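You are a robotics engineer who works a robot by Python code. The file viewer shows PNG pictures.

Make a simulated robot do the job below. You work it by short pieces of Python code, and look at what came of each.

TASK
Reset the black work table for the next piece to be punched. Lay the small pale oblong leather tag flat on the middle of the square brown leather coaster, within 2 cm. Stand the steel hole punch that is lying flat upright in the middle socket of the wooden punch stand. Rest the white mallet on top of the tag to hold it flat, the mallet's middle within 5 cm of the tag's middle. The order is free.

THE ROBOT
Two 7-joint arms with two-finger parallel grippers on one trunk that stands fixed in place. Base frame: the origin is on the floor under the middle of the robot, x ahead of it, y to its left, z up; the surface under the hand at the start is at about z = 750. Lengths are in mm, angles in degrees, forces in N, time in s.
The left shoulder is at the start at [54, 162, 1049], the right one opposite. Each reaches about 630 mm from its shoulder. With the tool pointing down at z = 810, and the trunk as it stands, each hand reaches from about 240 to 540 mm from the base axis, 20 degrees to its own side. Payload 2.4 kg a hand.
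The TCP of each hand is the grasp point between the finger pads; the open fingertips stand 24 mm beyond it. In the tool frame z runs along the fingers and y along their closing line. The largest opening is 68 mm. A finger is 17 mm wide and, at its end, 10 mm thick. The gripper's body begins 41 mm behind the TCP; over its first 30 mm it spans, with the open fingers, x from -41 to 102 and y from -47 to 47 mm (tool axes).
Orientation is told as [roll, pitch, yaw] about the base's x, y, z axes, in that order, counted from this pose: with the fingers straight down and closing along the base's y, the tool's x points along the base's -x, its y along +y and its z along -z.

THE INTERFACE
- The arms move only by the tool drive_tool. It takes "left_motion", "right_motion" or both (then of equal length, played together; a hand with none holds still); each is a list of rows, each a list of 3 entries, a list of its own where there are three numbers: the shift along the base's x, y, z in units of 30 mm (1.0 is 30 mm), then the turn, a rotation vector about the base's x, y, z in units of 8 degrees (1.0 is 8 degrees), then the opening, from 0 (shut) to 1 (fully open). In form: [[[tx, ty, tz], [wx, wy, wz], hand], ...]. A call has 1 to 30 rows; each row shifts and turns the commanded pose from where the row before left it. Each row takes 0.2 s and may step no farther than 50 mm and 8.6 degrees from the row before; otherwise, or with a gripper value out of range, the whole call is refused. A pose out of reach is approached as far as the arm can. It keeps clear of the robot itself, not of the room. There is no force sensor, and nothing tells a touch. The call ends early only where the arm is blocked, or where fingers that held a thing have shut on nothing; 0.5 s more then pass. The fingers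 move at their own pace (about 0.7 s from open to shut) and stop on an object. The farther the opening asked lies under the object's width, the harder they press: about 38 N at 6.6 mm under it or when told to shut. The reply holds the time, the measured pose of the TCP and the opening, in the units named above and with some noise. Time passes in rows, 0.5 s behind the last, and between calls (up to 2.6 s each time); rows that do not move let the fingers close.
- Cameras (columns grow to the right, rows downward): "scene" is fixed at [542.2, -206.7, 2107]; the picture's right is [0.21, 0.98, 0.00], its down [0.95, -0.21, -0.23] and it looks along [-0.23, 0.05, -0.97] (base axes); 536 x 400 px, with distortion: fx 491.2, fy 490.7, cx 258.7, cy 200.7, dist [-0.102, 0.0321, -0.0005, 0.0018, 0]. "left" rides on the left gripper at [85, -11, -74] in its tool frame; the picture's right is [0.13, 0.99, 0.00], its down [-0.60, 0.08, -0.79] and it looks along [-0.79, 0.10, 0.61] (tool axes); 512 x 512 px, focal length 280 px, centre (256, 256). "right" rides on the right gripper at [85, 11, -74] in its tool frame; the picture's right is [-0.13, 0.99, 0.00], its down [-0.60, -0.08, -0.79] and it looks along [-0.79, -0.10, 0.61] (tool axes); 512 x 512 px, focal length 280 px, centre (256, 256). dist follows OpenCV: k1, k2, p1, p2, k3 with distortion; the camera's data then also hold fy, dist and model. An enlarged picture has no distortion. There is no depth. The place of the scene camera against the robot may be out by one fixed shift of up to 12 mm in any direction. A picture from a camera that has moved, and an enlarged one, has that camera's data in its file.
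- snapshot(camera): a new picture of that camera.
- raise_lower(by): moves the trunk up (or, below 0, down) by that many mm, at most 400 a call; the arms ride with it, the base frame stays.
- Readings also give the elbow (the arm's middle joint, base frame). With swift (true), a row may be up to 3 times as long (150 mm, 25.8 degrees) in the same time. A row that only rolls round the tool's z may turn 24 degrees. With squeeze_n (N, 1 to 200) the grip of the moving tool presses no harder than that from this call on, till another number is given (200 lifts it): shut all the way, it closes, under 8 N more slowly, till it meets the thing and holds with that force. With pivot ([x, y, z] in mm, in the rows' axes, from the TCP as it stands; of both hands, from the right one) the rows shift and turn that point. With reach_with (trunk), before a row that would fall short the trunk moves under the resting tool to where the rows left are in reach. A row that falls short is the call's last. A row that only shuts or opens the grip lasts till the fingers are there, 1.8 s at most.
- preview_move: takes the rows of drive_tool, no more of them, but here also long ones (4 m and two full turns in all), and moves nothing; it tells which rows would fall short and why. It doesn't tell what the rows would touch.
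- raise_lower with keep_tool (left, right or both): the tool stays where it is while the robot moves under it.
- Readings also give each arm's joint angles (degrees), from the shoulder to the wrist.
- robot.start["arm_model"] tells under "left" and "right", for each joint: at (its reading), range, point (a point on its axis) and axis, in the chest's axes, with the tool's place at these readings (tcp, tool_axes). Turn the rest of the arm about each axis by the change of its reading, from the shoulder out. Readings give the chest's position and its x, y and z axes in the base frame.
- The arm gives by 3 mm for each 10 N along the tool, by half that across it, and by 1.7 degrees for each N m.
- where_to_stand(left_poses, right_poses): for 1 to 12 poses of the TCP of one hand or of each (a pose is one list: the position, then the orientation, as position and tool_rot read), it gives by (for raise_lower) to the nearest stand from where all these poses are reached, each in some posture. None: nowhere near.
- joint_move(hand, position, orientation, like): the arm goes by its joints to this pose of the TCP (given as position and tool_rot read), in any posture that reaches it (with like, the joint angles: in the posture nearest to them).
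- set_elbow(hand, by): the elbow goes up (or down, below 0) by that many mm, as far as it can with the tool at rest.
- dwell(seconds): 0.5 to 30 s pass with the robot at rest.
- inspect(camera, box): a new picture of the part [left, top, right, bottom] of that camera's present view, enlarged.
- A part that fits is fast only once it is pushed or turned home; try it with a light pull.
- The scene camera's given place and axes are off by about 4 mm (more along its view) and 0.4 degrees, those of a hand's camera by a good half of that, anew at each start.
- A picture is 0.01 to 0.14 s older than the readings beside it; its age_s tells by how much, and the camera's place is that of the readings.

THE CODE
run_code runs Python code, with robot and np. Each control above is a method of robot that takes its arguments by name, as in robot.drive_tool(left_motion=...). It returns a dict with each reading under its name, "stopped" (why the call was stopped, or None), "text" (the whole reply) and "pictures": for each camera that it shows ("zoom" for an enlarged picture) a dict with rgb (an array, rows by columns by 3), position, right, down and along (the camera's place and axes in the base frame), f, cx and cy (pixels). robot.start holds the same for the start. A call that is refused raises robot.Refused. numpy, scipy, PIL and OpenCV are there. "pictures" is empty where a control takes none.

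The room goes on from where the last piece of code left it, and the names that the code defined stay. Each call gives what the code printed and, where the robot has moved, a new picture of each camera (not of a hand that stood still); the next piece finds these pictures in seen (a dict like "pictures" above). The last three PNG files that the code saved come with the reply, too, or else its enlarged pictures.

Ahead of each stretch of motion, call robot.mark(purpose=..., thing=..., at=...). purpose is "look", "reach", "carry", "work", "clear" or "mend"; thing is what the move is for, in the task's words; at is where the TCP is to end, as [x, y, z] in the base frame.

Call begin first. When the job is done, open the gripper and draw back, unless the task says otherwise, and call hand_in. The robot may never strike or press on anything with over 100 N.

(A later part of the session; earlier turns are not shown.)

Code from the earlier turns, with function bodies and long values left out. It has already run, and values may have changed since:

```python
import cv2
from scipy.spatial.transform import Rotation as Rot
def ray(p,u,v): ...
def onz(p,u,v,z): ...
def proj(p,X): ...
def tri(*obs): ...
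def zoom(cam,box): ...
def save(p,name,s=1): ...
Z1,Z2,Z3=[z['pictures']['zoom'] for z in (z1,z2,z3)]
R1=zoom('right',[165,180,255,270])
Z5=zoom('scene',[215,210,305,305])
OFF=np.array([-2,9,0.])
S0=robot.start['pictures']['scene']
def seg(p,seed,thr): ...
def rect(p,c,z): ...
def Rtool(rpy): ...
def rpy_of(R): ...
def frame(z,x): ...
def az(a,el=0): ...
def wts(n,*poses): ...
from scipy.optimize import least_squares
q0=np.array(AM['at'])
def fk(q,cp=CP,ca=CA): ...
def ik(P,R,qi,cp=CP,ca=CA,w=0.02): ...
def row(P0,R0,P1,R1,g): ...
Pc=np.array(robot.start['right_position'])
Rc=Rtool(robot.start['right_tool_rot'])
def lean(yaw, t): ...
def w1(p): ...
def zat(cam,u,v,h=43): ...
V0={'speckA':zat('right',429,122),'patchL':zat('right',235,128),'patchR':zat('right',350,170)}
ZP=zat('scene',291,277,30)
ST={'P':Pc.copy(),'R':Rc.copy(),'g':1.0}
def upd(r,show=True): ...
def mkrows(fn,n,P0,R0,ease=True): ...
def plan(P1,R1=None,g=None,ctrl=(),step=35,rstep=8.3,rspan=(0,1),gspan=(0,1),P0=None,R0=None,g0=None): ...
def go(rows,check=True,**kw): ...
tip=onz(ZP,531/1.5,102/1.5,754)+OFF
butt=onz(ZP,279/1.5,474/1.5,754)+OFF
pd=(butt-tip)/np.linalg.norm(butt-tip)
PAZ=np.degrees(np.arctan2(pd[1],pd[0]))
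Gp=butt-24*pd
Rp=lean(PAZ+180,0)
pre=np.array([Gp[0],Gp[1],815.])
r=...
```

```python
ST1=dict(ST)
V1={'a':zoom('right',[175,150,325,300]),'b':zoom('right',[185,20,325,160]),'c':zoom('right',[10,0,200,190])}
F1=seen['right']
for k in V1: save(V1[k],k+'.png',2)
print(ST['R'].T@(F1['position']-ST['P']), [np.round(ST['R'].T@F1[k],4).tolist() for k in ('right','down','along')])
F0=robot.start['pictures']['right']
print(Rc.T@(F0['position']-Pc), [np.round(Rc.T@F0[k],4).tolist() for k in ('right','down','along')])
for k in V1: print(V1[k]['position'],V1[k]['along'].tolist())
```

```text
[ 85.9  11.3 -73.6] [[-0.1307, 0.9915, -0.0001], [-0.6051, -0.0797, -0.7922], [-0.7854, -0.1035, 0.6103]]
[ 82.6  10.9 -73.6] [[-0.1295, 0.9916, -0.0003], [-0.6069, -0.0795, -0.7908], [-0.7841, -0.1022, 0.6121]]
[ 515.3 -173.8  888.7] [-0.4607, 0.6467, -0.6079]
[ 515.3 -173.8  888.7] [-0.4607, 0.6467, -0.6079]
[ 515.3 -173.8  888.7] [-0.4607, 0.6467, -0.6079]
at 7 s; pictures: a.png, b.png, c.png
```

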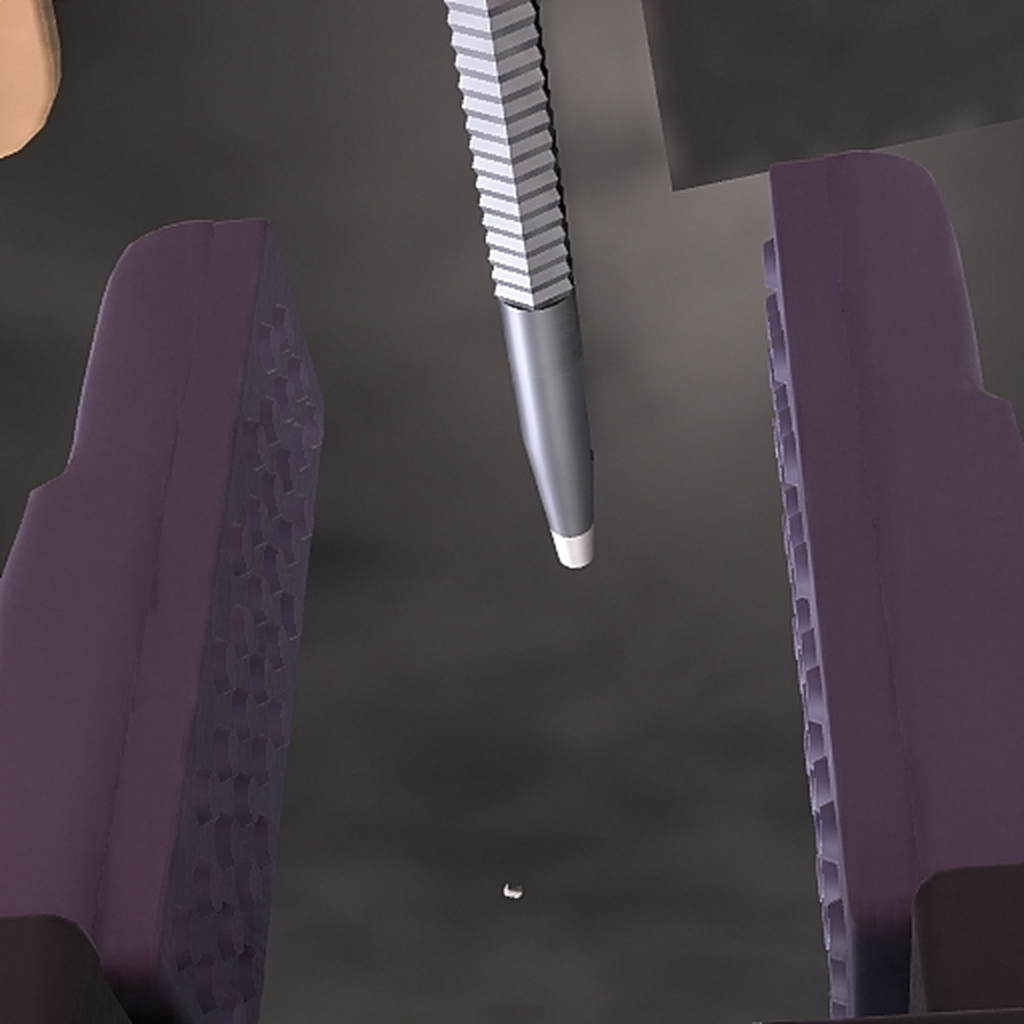

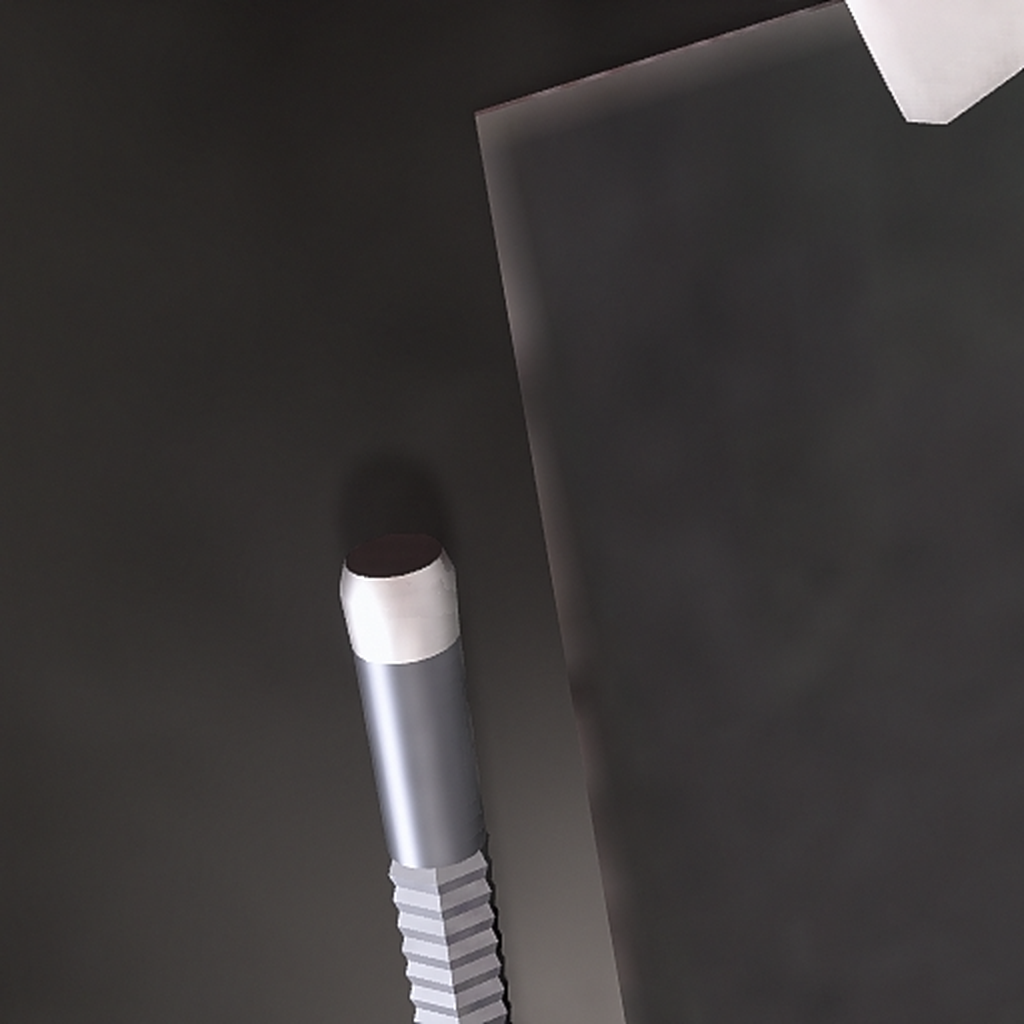

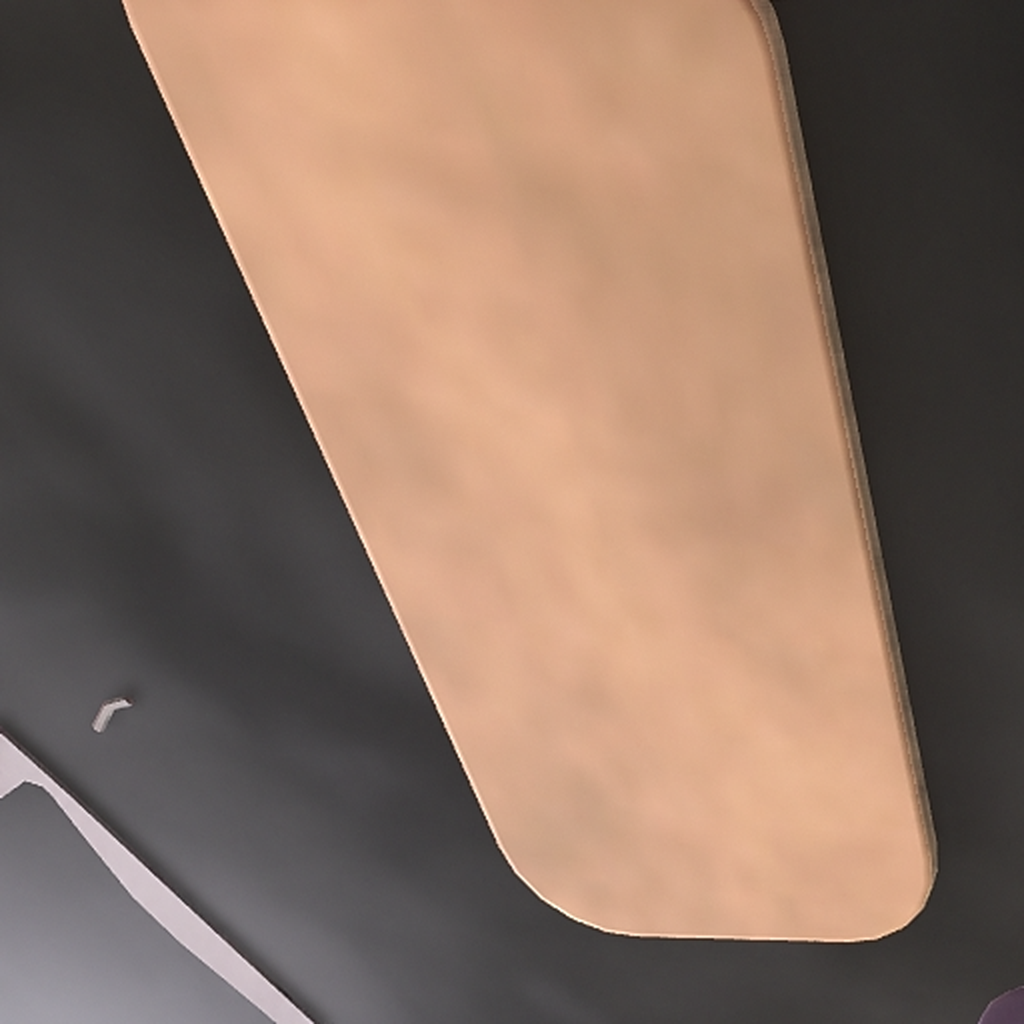

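```python
OBS={
 'pc1':[('s',ZP,361/1.5,239/1.5),('r',V0['patchR'],1290-1024,205),('r',V1['a'],673/2,191/2)],
 'pc2':[('s',ZP,187/1.5,535/1.5),('r',V0['patchR'],1099-1024,371),('r',V1['b'],475/2,113/2)],
 'pc3':[('s',Z5,131,128),('r',V0['patchL'],868-512,44)],
 'pc4':[('s',Z5,72,215),('r',V0['patchL'],697-512,280)],
 'spA':[('s',Z5,513,150),('r',V0['speckA'],258.5,255.5),('r',V1['a'],513/2,890/2)],
 'spB':[('s',Z5,70,301),('r',V0['patchL'],696-512,477)],
 'sp2':[('s',Z2,436.5,382),('r',R1,463,350)],
 'sp3':[('s',Z3,422,305.5),('r',V1['c'],110/2,710/2)],
 'tip':[('s',ZP,531/1.5,102/1.5),('r',V0['patchR'],1461-1024,132),('r',V1['a'],576/2,558/2)],
 'butt':[('s',ZP,279/1.5,474/1.5),('r',V1['b'],394/2,555/2)],
 'topA':[('s',Z2,177.5,166),('r',R1,86,370)],
 'topB':[('s',Z2,323.5,263),('r',R1,320,471)],
 'sock':[('s',Z2,263,213),('r',R1,227,300)],
}
def corr(p,e):
    Rm=np.column_stack([p['right'],p['down'],p['along']]);q=dict(p)
    R2_=Rm@Rot.from_rotvec(np.radians(e[3:6])).as_matrix()
    q['position']=np.array(p['position'])+Rm@e[:3];q['right'],q['down'],q['along']=R2_.T
    return q
def toolcam(p):
    q=dict(p);q['position']=np.array([85,11,-74.]);q['right']=np.array([-0.1305,0.9914,0]);q['down']=np.array([-0.605,-0.0797,-0.7922]);q['along']=np.array([-0.7854,-0.1035,0.6103]);return q
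FLAT={'pc1':0.3,'pc2':0.3,'pc3':0.3,'pc4':0.3,'spA':0.7,'spB':0.7,'sp2':0.7,'sp3':0.5}
def BA(fing=(),verbose=True):
    names=list(OBS);X0=np.array([tri(*[o[1:] for o in OBS[n]])[0] for n in names])
    views=sorted({tuple(o[1]['position']) for n in names for o in OBS[n] if o[0]=='r'})
    def f(x):
        E={'s':x[:6],'r':x[6:12]};zt=x[12];dv=x[13:13+3*len(views)].reshape(-1,3);X=x[13+3*len(views):].reshape(-1,3);res=[]
        res+=list(E['s'][:3]/8)+list(E['s'][3:]/0.3)+list(E['r'][:3]/1.8)+list(E['r'][3:]/0.2)+list(dv.ravel()/0.7)
        for n,Xn in zip(names,X):
            for c,p,u,v in OBS[n]:
                q=corr(p,E[c])
                if c=='r': q['position']=q['position']+dv[views.index(tuple(p['position']))]
                res+=list((proj(q,Xn)-[u,v])/1.0)
            if n in FLAT: res.append((Xn[2]-zt-FLAT[n])/0.3)
        for p,Xt,u,v in fing: res+=list((proj(corr(toolcam(p),E['r']),Xt)-[u,v])/4)
        return np.array(res)
    s=least_squares(f,np.r_[np.zeros(12),750,np.zeros(3*len(views)),X0.ravel()])
    sd=np.sqrt(np.diag(np.linalg.inv(s.jac.T@s.jac)));x=s.x
    X=dict(zip(names,x[13+3*len(views):].reshape(-1,3)))
    if verbose:
        print('cost',round(s.cost,1),'scene',np.round(x[:6],2).tolist(),'hand',np.round(x[6:12],2).tolist(),'table',round(x[12],2),'+-',round(sd[12],2),'dv',x[13:13+3*len(views)])
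        print({k:np.round(v,1).tolist() for k,v in X.items()})
    return x[:6],x[6:12],x[12],X
ES,ER,ZT,LM=BA()
tc=toolcam(V1['a'])
for uv,y in (((266,219),-15),((325,410),-15),((770,166),15)):
    for e in (np.zeros(6),ER):
        print(uv,onz(corr(tc,e),uv[0]/2,uv[1]/2,24),end=' ')
    print()
tc0=toolcam(V0['patchR'])
for uv in ((1183-1024,252),(1165-1024,425)): print(onz(tc0,*uv,24),onz(corr(tc0,ER),*uv,24))
```

```text
cost 6.6 scene [2.76, -1.47, -4.18, 0.02, 0.31, 0.3] hand [0.55, 1.17, 1.9, 0.03, 0.03, -0.15] table 747.97 +- 2.21 dv [ 0.2 -0.1  0.1 -0.2  0.  -0.1]
{'pc1': [443.4, -92.7, 748.3], 'pc2': [494.4, -141.8, 748.3], 'pc3': [319.0, -239.5, 748.2], 'pc4': [368.1, -289.7, 748.3], 'spA': [390.5, 9.4, 748.7], 'spB': [423.6, -302.4, 748.7], 'sp2': [619.6, -293.9, 748.7], 'sp3': [564.4, -42.4, 748.4], 'tip': [424.4, -52.2, 751.7], 'butt': [486.2, -120.9, 751.3], 'topA': [495.7, -382.9, 852.3], 'topB': [552.2, -326.3, 852.8], 'sock': [524.0, -354.5, 802.4]}
(266, 219) [ 12.5 -16.7  24. ] (266, 219) [ 10.4 -16.4  24. ] 
(325, 410) [ -3.8 -16.6  24. ] (325, 410) [ -5.8 -16.3  24. ] 
(770, 166) [12.3 14.7 24. ] (770, 166) [10.3 15.  24. ] 
[12.3 33.5 24. ] [10.4 33.6 24. ]
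[-3.2 33.4 24. ] [-5.1 33.6 24. ]
at 7 s; pictures: none, as the robot has not moved
```

```python
tc1=toolcam(R1)
for uv in ((78/2,73/2),(217/2,380/2)): print(onz(tc1,*uv,24))
s=[robot.snapshot(camera='right') for i in range(3)]
print(s[0]['text']);print([x['pictures']['right']['position'] for x in s])
FING=[(V1['a'],[8,-15.3,24],266/2,219/2),(V1['a'],[-8,-15.3,24],325/2,410/2),(V1['a'],[8,15.3,24],770/2,166/2),
      (V0['patchR'],[8,34.5,24],1183-1024,252),(V0['patchR'],[-8,34.5,24],1165-1024,425),(R1,[8,-34.5,24],39,36.5),(R1,[-8,-34.5,24],108.5,190)]
ES,ER,ZT,LM=BA(FING)
for k in ('tip','butt'): print(k,ST['R'].T@(LM[k]-ST['P']))
d=LM['butt']-LM['tip'];print(np.degrees(np.arctan2(d[1],d[0])),np.linalg.norm(d))
```

```text
[ 12.6 -35.3  24. ]
[ -3.5 -35.4  24. ]
taken
[array([ 515.3, -173.8,  888.7]), array([ 515.3, -173.8,  888.7]), array([ 515.3, -173.8,  888.7])]
cost 11.3 scene [3.35, -1.27, 1.55, 0.03, 0.3, 0.25] hand [1.53, 2.99, 2.88, 0.11, 0.04, -0.2] table 750.07 +- 1.03 dv [-0.3  0.  -0.4  0.3 -0.1  0.4]
{'pc1': [442.6, -92.5, 750.4], 'pc2': [493.3, -141.3, 750.4], 'pc3': [319.1, -238.6, 750.4], 'pc4': [368.0, -288.5, 750.4], 'spA': [390.0, 9.0, 750.7], 'spB': [423.1, -301.1, 750.8], 'sp2': [617.9, -292.5, 750.7], 'sp3': [562.9, -42.3, 750.5], 'tip': [423.7, -52.2, 753.8], 'butt': [485.2, -120.5, 753.6], 'topA': [494.8, -381.0, 854.0], 'topB': [551.0, -324.7, 854.3], 'sock': [522.9, -352.8, 804.3]}
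tip [-65.1  -4.6  61.8]
butt [26.8 -3.3 61.7]
-47.99617690370239 91.9419570204735
at 7 s; pictures: none, as the robot has not moved
```

```python
pd=d/np.linalg.norm(d);Gp=LM['butt']-25*pd;Pg=np.array([Gp[0],Gp[1],775.0]);Rp=lean(132.0,0)
robot.mark(purpose='reach',thing='steel hole punch',at=Pg.tolist())
rows=plan(Pg,Rp,ctrl=[Pg+[0,0,15]],step=12)+[[[0,0,0],[0,0,0],0.42],[[0,0,0],[0,0,0],0.0]]
r=go(rows)
V2={'a':zoom('right',[180,130,330,290])};ST2=dict(ST)
save(V2['a'],'a.png',2)
```

```text
stopped None {'time_s': 9.0, 'right_position': [468.7, -104.4, 776.2], 'right_tool_rot': [0.2, 0.2, 131.8], 'right_width': 6.6, 'right_joint angles': [112.2, 27.9, -100.3, 77.5, 98.5, -85.7, -83.2], 'right_elbow': [298.2, -251.0, 959.0], 'chest position': [63.5, 1.4, 931.0]}
at 9 s; pictures: scene, right, a.png
```

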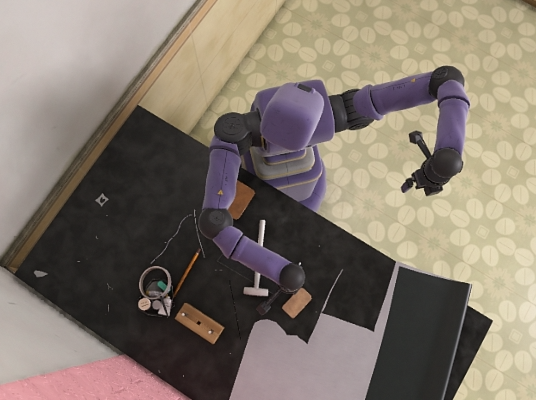

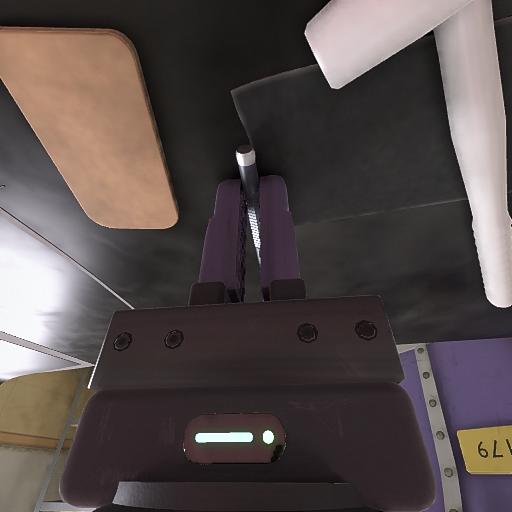

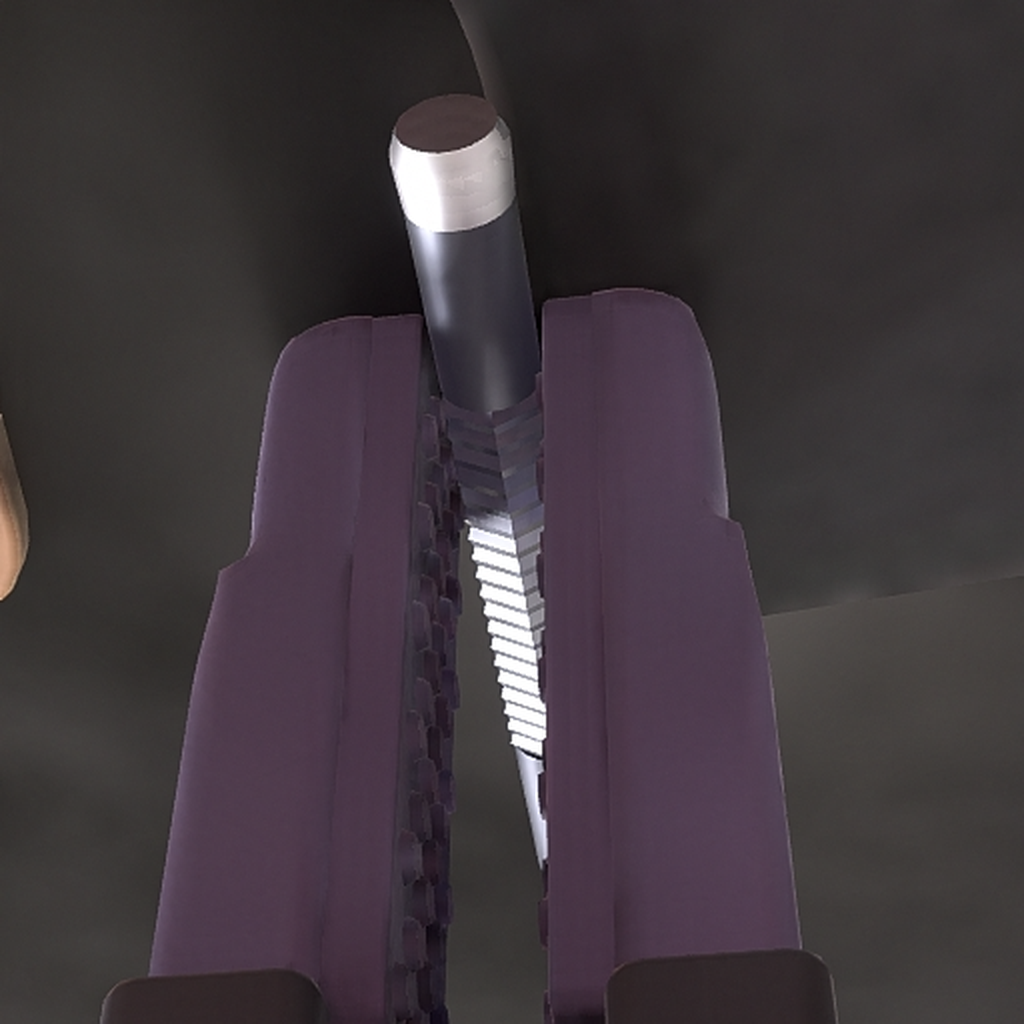

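```python
def tcp_from_cam(p):
    t=toolcam(p);Rm=np.column_stack([p['right'],p['down'],p['along']])@np.column_stack([t['right'],t['down'],t['along']]).T
    Rm=Rot.from_matrix(Rm).as_matrix()
    return p['position']-Rm@t['position'],Rm
for p in (F0,F1,V2['a']):
    P,R=tcp_from_cam(p);print(P,rpy_of(R))
t=corr(toolcam(V2['a']),ER)
o,dd=ray(t,446/2,123/2)
for z in (19,20,21,22,23): print(z,np.round(onz(t,446/2,123/2,z),2).tolist())
print('butt on table',onz(corr(V2['a'],ER),446/2,123/2,753.7))
V2['b']=zoom('right',[190,50,276,136]);V2['c']=zoom('right',[0,15,225,240]);V2['d']=zoom('right',[200,0,512,312])
save(V2['b'],'a.png',1);save(V2['c'],'b.png',2);save(V2['d'],'c.png',2)
print(proj(corr(V2['b'],ER),LM['pc2']))
```

```text
[ 240.8 -223.2 1076.1] [-0.1  0.   0.1]
[ 465.3 -103.9  815. ] [  0.2  -0.2 132.8]
[ 469.6 -103.2  776.4] [  0.2   0.2 131.9]
19 [24.55, 0.34, 19.0]
20 [23.95, 0.22, 20.0]
21 [23.35, 0.09, 21.0]
22 [22.75, -0.03, 22.0]
23 [22.15, -0.16, 23.0]
butt on table [ 484.6 -119.8  753.7]
[404.9 176.6]
at 9 s; pictures: a.png, b.png, c.png
```

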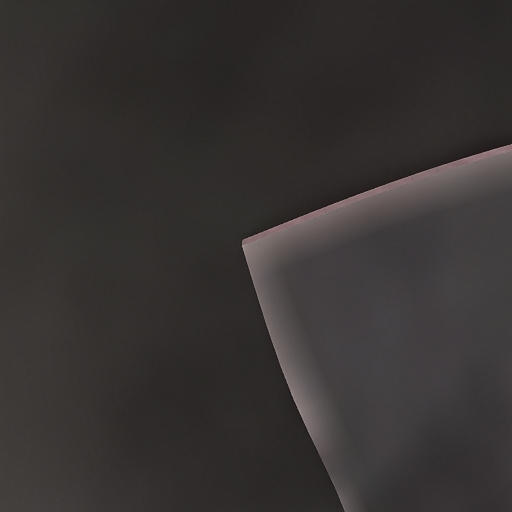

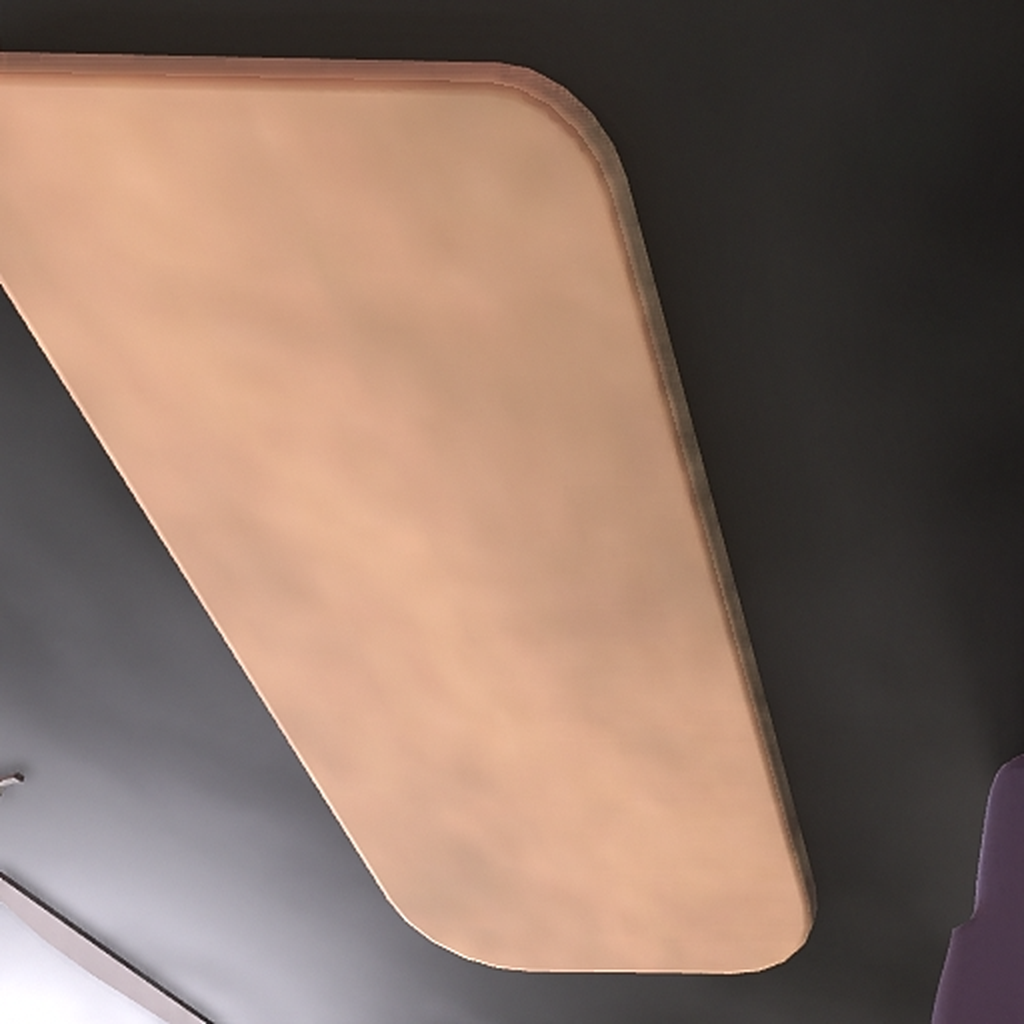

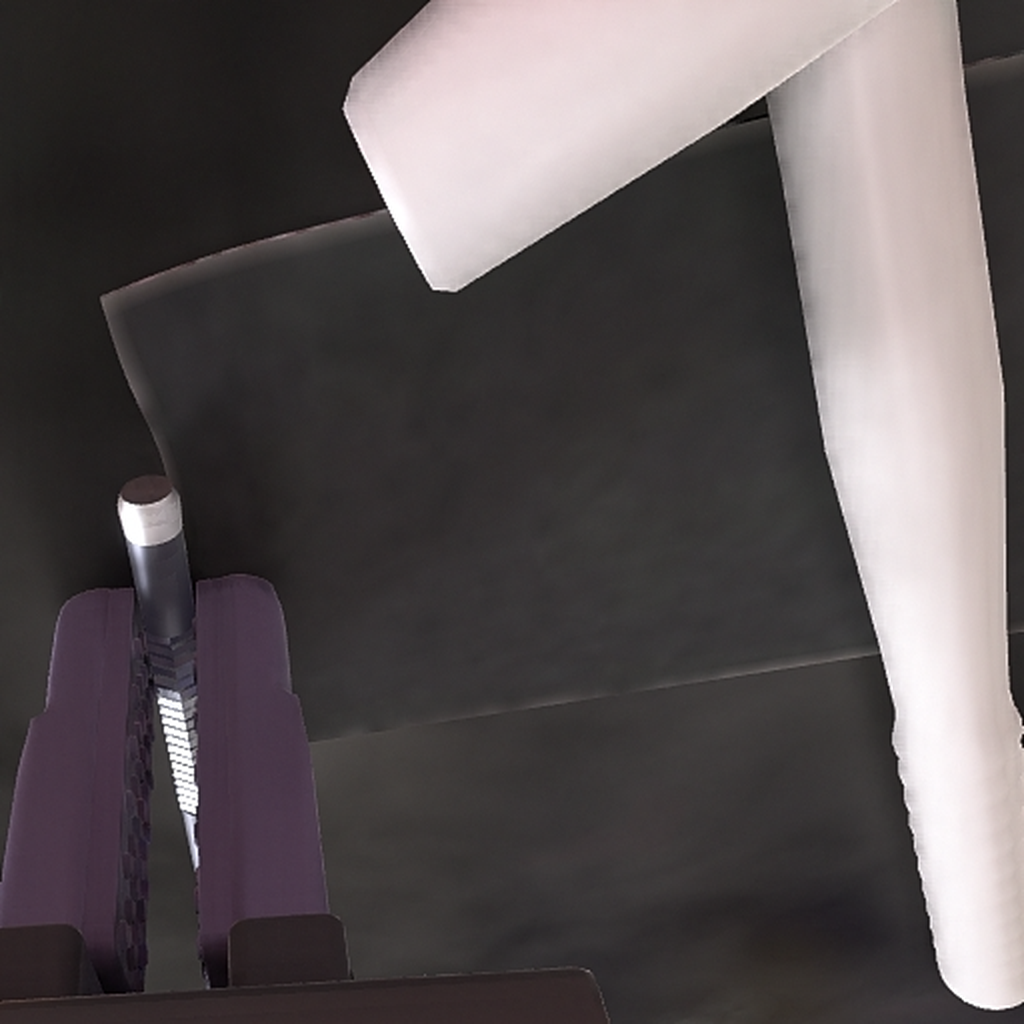

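```python
SOCK=LM['sock'].copy()
robot.mark(purpose='carry',thing='steel hole punch',at=[float(a) for a in (SOCK-22*az(-45)+[0,0,28])])
r=go(plan(ST['P']+[0,0,28],step=9))
V3={'a':zoom('right',[180,130,330,290])};ST3=dict(ST);F3=r['pictures']['right']
save(V3['a'],'a.png',2)
print(tcp_from_cam(V3['a'])[0])
```

```text
stopped None {'time_s': 10.1, 'right_position': [468.6, -101.2, 802.8], 'right_tool_rot': [0.1, 0.3, 131.8], 'right_width': 6.6, 'right_joint angles': [115.1, 27.8, -98.3, 77.2, 100.2, -89.5, -83.1], 'right_elbow': [296.5, -248.2, 965.1], 'chest position': [63.8, 1.4, 930.9]}
Traceback (most recent call last):
  File "code15", line 4, in <module>
    V3={'a':zoom('right',[180,130,330,290])};ST3=dict(ST);F3=r['pictures']['right']
                                                             ~~~~~~~~~~~~~^^^^^^^^^
KeyError: 'right'
at 10 s; pictures: scene, right, 135_zoom.png
```

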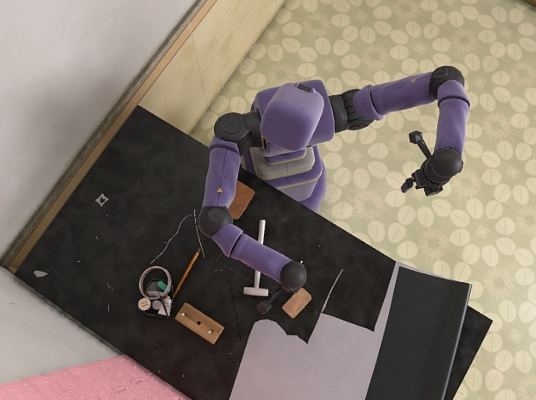

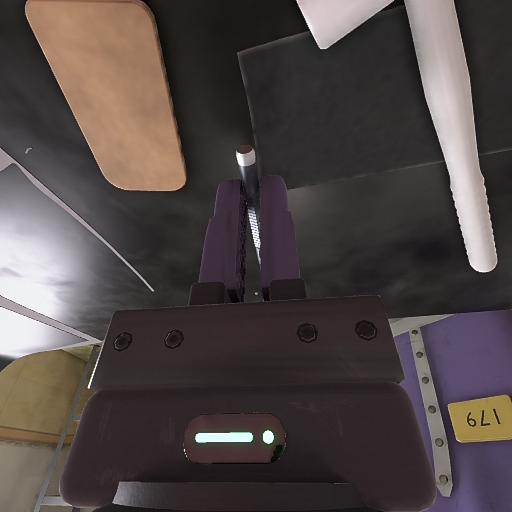

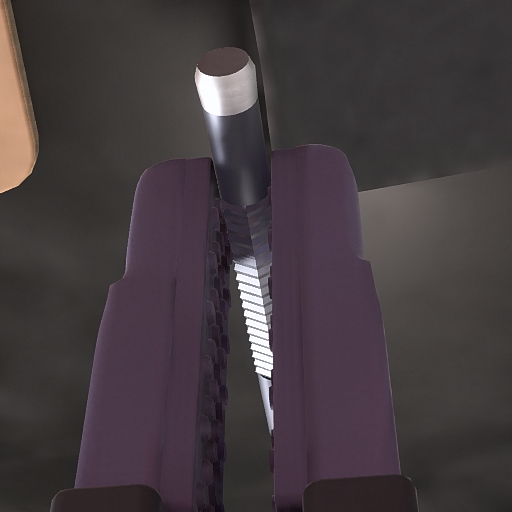

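```python
F3=seen['right'];V3['tag']=zoom('right',[0,0,200,200])
TIPt=np.array([-69.2,0,22.]);BUTt=np.array([22.8,0,22.])
Rs=frame(az(-45),[0,0,1]);Ph=SOCK+[0,0,14]-Rs@TIPt
rows=plan(Ph,Rs,ctrl=[[465,-110,890],[455,-285,902]],step=28,rstep=7)
P,R=ST['P'].copy(),ST['R'].copy()
for w in rows:
    P=P+30*np.array(w[0]);R=Rot.from_rotvec(8*np.array(w[1]),degrees=True).as_matrix()@R
    tp=P+R@TIPt;bd=P+R@[-45,0,-60]
    assert tp[2]>778 and bd[2]>820 and np.linalg.norm(tp[:2]-LM['topB'][:2])>30,(tp,bd)
print(len(rows),Ph)
r=go(rows)
V4={'a':zoom('right',[180,130,330,290]),'b':zoom('right',[170,180,340,350]),'s':zoom('scene',[160,285,240,355])};ST4=dict(ST)
save(V4['b'],'a.png',2);save(V4['s'],'b.png',2)
print(tcp_from_cam(V4['a'])[0])
Lf=robot.snapshot(camera='left')['pictures']['left'];print(proj(Lf,SOCK))
```

```text
17 [ 507.4 -337.2  887.5]
stopped None {'time_s': 14.5, 'right_position': [507.6, -338.0, 887.3], 'right_tool_rot': [-5.3, 89.7, 130.0], 'right_width': 0.0, 'right_joint angles': [121.9, 57.8, -122.7, 107.2, 4.8, -90.5, -70.8], 'right_elbow': [220.2, -352.3, 959.1], 'chest position': [62.4, 0.4, 931.4]}
[ 508.2 -337.5  888.9]
[-328.8  202.2]
at 17 s; pictures: scene, right, a.png, b.png
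```

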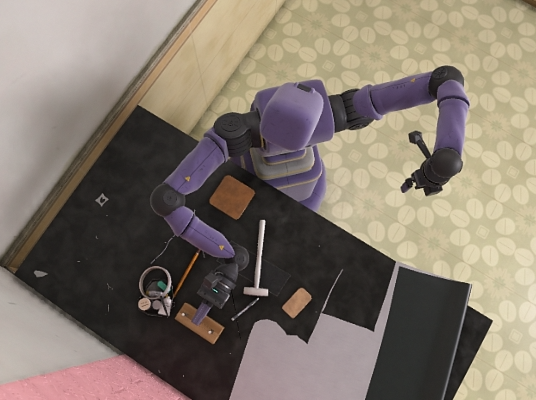

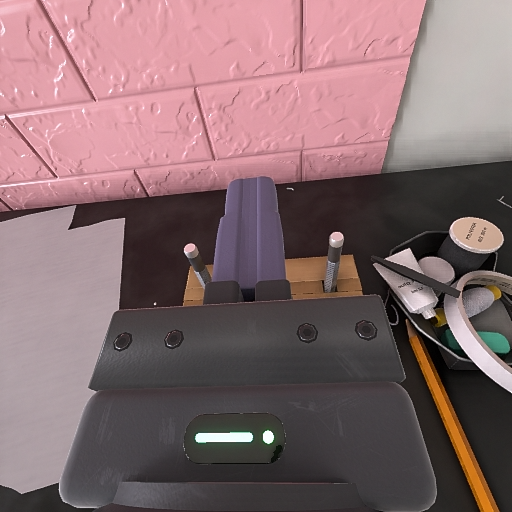

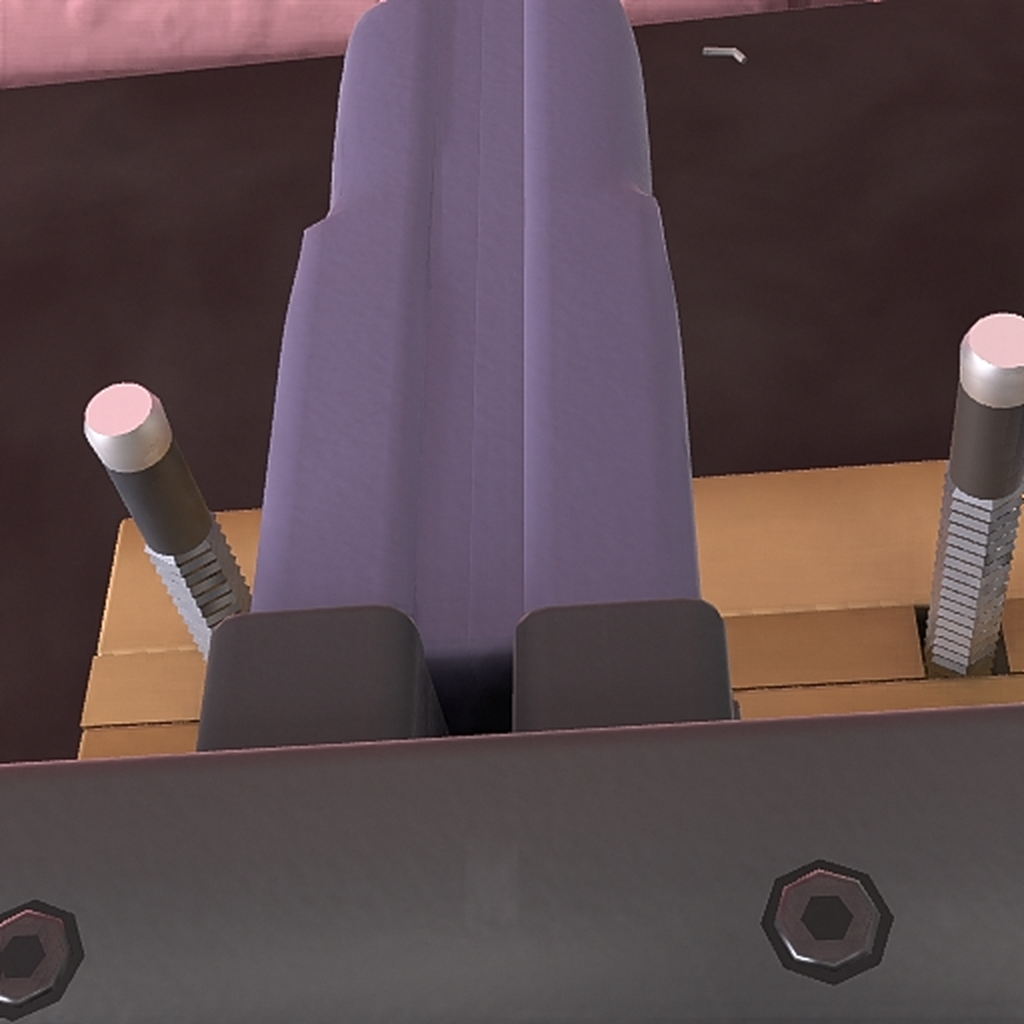

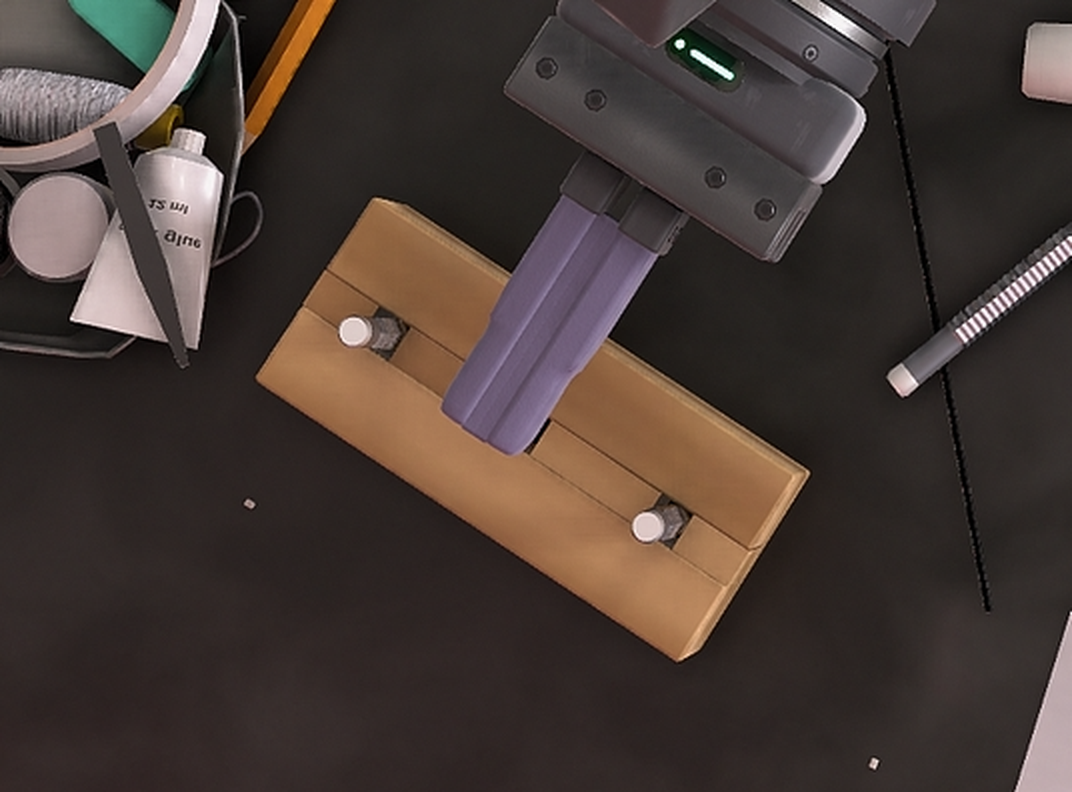

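```python
F4=seen['right']
V4['p']=zat('scene',246,306,34)
V4['w']=zoom('scene',[130,170,350,360])
V4['c']=zoom('right',[285,220,371,306]);V4['d']=zoom('right',[140,230,226,316])
save(V4['p'],'a.png',2);save(np.hstack([V4['w']['rgb'],Z1['rgb']]),'b.png',1.4);save(np.hstack([V4['d']['rgb'],V4['c']['rgb']]),'c.png',1.5)
print(ST['r']['text'])
```

```text
time_s: 14.5
left_position: [321.6, 259.2, 963.6]
left_tool_rot: [0.1, 0.2, 0.1]
left_width: 68.1
left_joint angles: [7.2, 127.3, 29.7, 103.0, 131.3, -98.8, 28.6]
left_elbow: [118.3, 345.2, 1081.1]
right_position: [507.6, -338.0, 887.3]
right_tool_rot: [-5.3, 89.7, 130.0]
right_width: 0.0
right_joint angles: [121.9, 57.8, -122.7, 107.2, 4.8, -90.5, -70.8]
right_elbow: [220.2, -352.3, 959.1]
right joints allow a turn about the tool's z of: [360.0, -110.0]
trunk travel left (down, up): [-144.0, 705.0]
chest position: [62.4, 0.4, 931.4]
chest axes: [[0.9714, 0.0, -0.2376], [0.0, 1.0, 0.0], [0.2376, 0.0, 0.9714]]
at 18 s; pictures: a.png, b.png, c.png
```

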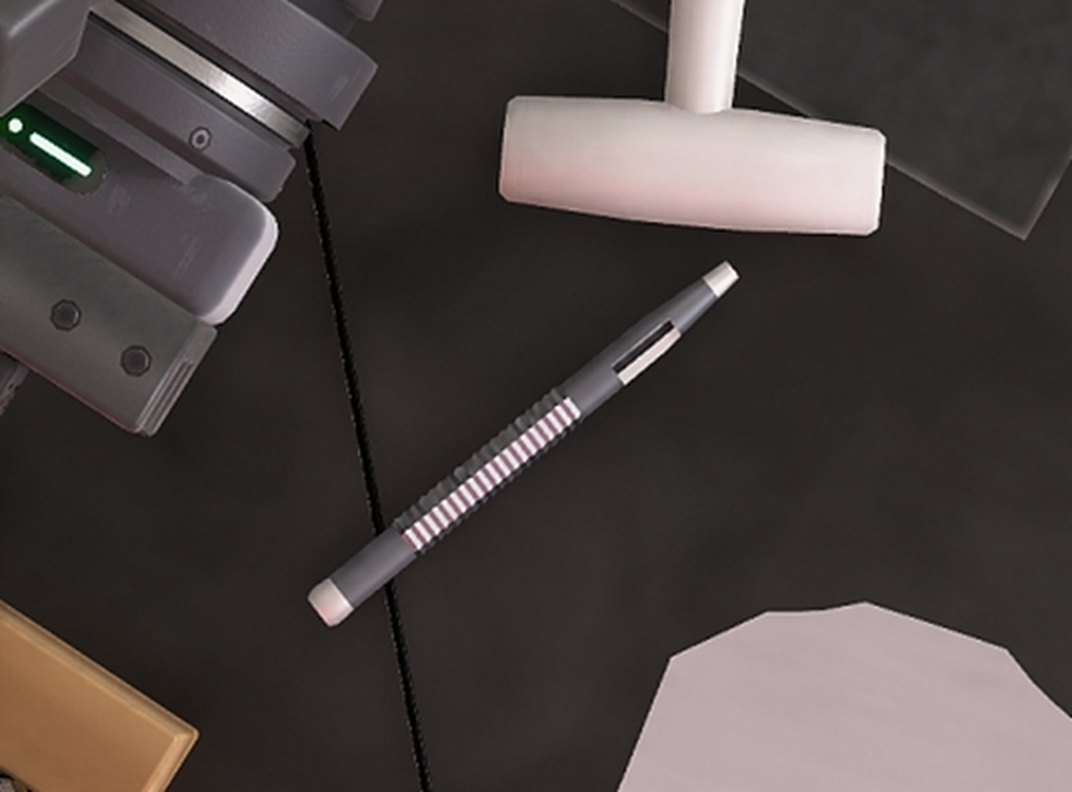

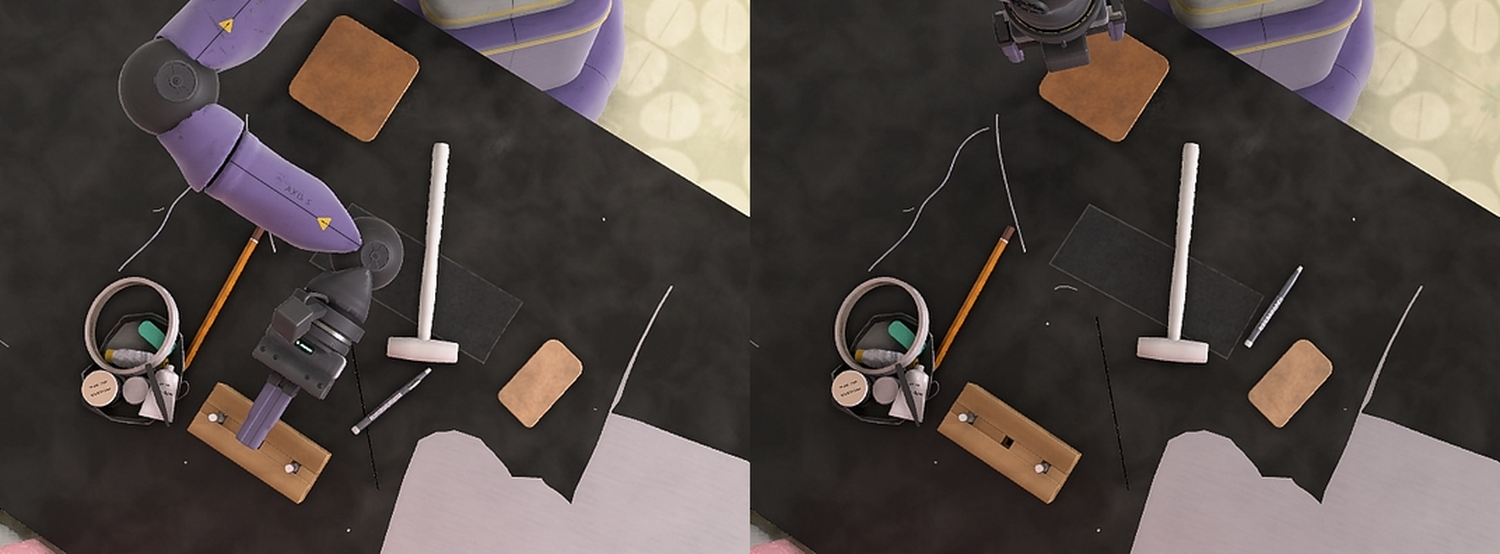

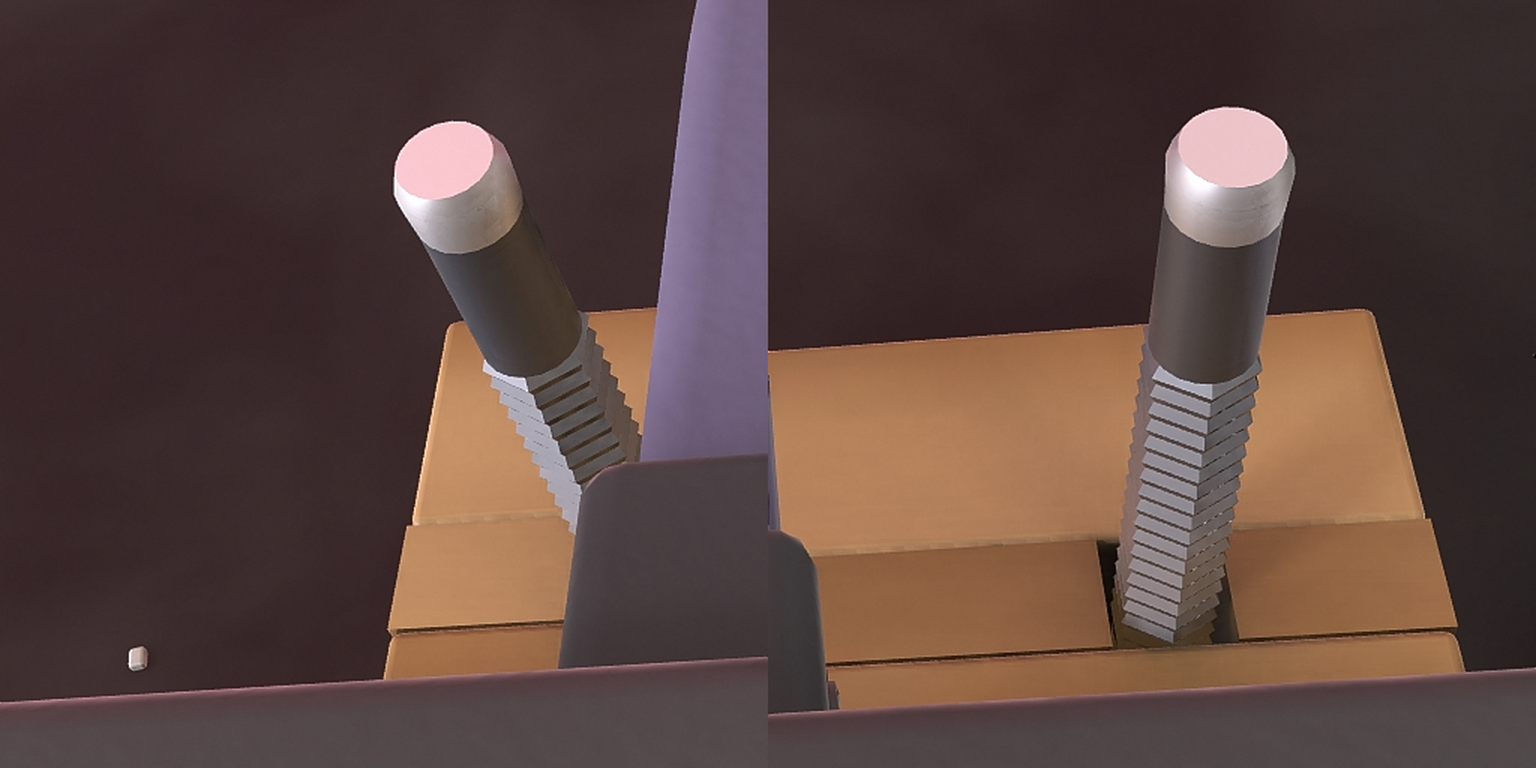

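```python
OBS['topA'].append(('r',V4['c'],(1233-768)/1.5,147/1.5));OBS['topB'].append(('r',V4['d'],444/1.5,160/1.5));OBS['sp2'].append(('r',V4['d'],137.5/1.5,657/1.5))
OBS['e1']=[('r',R1,779/2,733/2),('r',V4['d'],388/1.5,630/1.5),('s',V4['s'],750/2,548/2)]
OBS['e2']=[('r',R1,749/2,763/2),('r',V4['d'],406/1.5,526/1.5),('s',V4['s'],726/2,586/2)]
ES,ER,ZT,LM=BA(FING)
sp=corr(V4['p'],ES)
tip=onz(sp,733/2,267/2,753.7);butt=onz(sp,317/2,612/2,753.7)
pd=(butt-tip)/np.linalg.norm(butt-tip);PAZ=np.degrees(np.arctan2(pd[1],pd[0]));print(tip,butt,PAZ,np.linalg.norm(butt-tip))
nn=np.cross([0,0,1],pd)
def rel(X): return np.array([(X-butt)@pd,(X-butt)@nn,X[2]])
print('thread',rel(onz(sp,350/2,380/2,750)),rel(onz(sp,415/2,730/2,750)))
print('stand corner',rel(onz(sp,195/2,733/2,804)),'topB',rel(LM['topB']),'topA',rel(LM['topA']),'mallet',rel(onz(sp,500/2,197/2,762)),rel(onz(sp,690/2,230/2,762)))
for gd in (33,40):
    G=butt-gd*pd;Pg=np.array([G[0],G[1],773.5]);Rp=lean(PAZ+180,0)
    W=[(ST['P'],ST['R']),(Pg+[-10,20,90],Rp),(Pg+[0,0,40],Rp),(Pg,Rp)]
    print(Pg,robot.preview_move(right_motion=[row(*W[i],*W[i+1],0.4) for i in range(3)])['text'])
```

```text
cost 15.5 scene [2.41, 0.95, -0.2, 0.12, 0.32, 0.17] hand [1.51, 3.09, 2.6, 0.1, 0.06, -0.26] table 750.57 +- 0.87 dv [-0.  -0.2  0.2 -0.5  0.4 -0.8  0.6 -0.1  0.6]
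{'pc1': [442.9, -92.7, 750.9], 'pc2': [493.7, -141.4, 751.0], 'pc3': [319.5, -239.0, 750.9], 'pc4': [368.5, -288.9, 750.9], 'spA': [390.2, 8.8, 751.2], 'spB': [423.7, -301.4, 751.3], 'sp2': [618.4, -292.4, 751.2], 'sp3': [563.1, -42.3, 751.0], 'tip': [424.0, -52.4, 754.3], 'butt': [485.6, -120.7, 754.2], 'topA': [495.8, -381.5, 854.7], 'topB': [551.8, -325.0, 855.0], 'sock': [523.7, -353.1, 804.8], 'e1': [562.4, -307.6, 805.3], 'e2': [569.3, -314.1, 805.0]}
[ 492.3 -187.1  753.7] [ 533.6 -269.7  753.7] -63.46090779970218 92.42487744865952
thread [-28.7 -27.2 750. ] [ -0.7  26.  750. ]
stand corner [ 25.7   3.9 804. ] topB [ 57.6  -8.4 855. ] topA [ 83.1 -83.7 854.7] mallet [-68.4 -34.5 762. ] [-90.4  -9.3 762. ]
[ 518.9 -240.2  773.5] every row is in reach
[ 515.7 -234.   773.5] every row is in reach
at 18 s; pictures: scene
```

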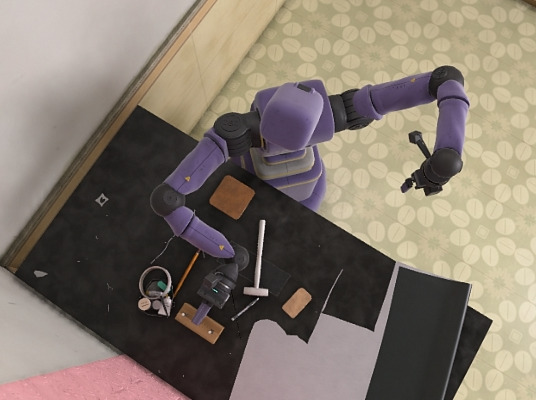

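```python
Pn,Rn=tcp_from_cam(V4['a'])
uv=proj(corr(S0,ES),Pn+Rn@[60,0,-70]);H1=zat('scene',*uv,40)
hp=corr(H1,ES);im=cv2.resize(H1['rgb'],None,fx=2,fy=2,interpolation=cv2.INTER_CUBIC)
for y in range(-30,41,10):
    for z in range(-110,-49,10):
        u=proj(hp,Pn+Rn@[100,y,z])*2;cv2.circle(im,(int(u[0]),int(u[1])),2,(255,0,0) if y==0 else ((0,255,255) if z==-70 else (0,255,0)),-1)
save(im,'a.png')
H2=zat('scene',422,165,55);save(H2,'b.png',2)
```

```text
at 18 s; pictures: a.png, b.png
```

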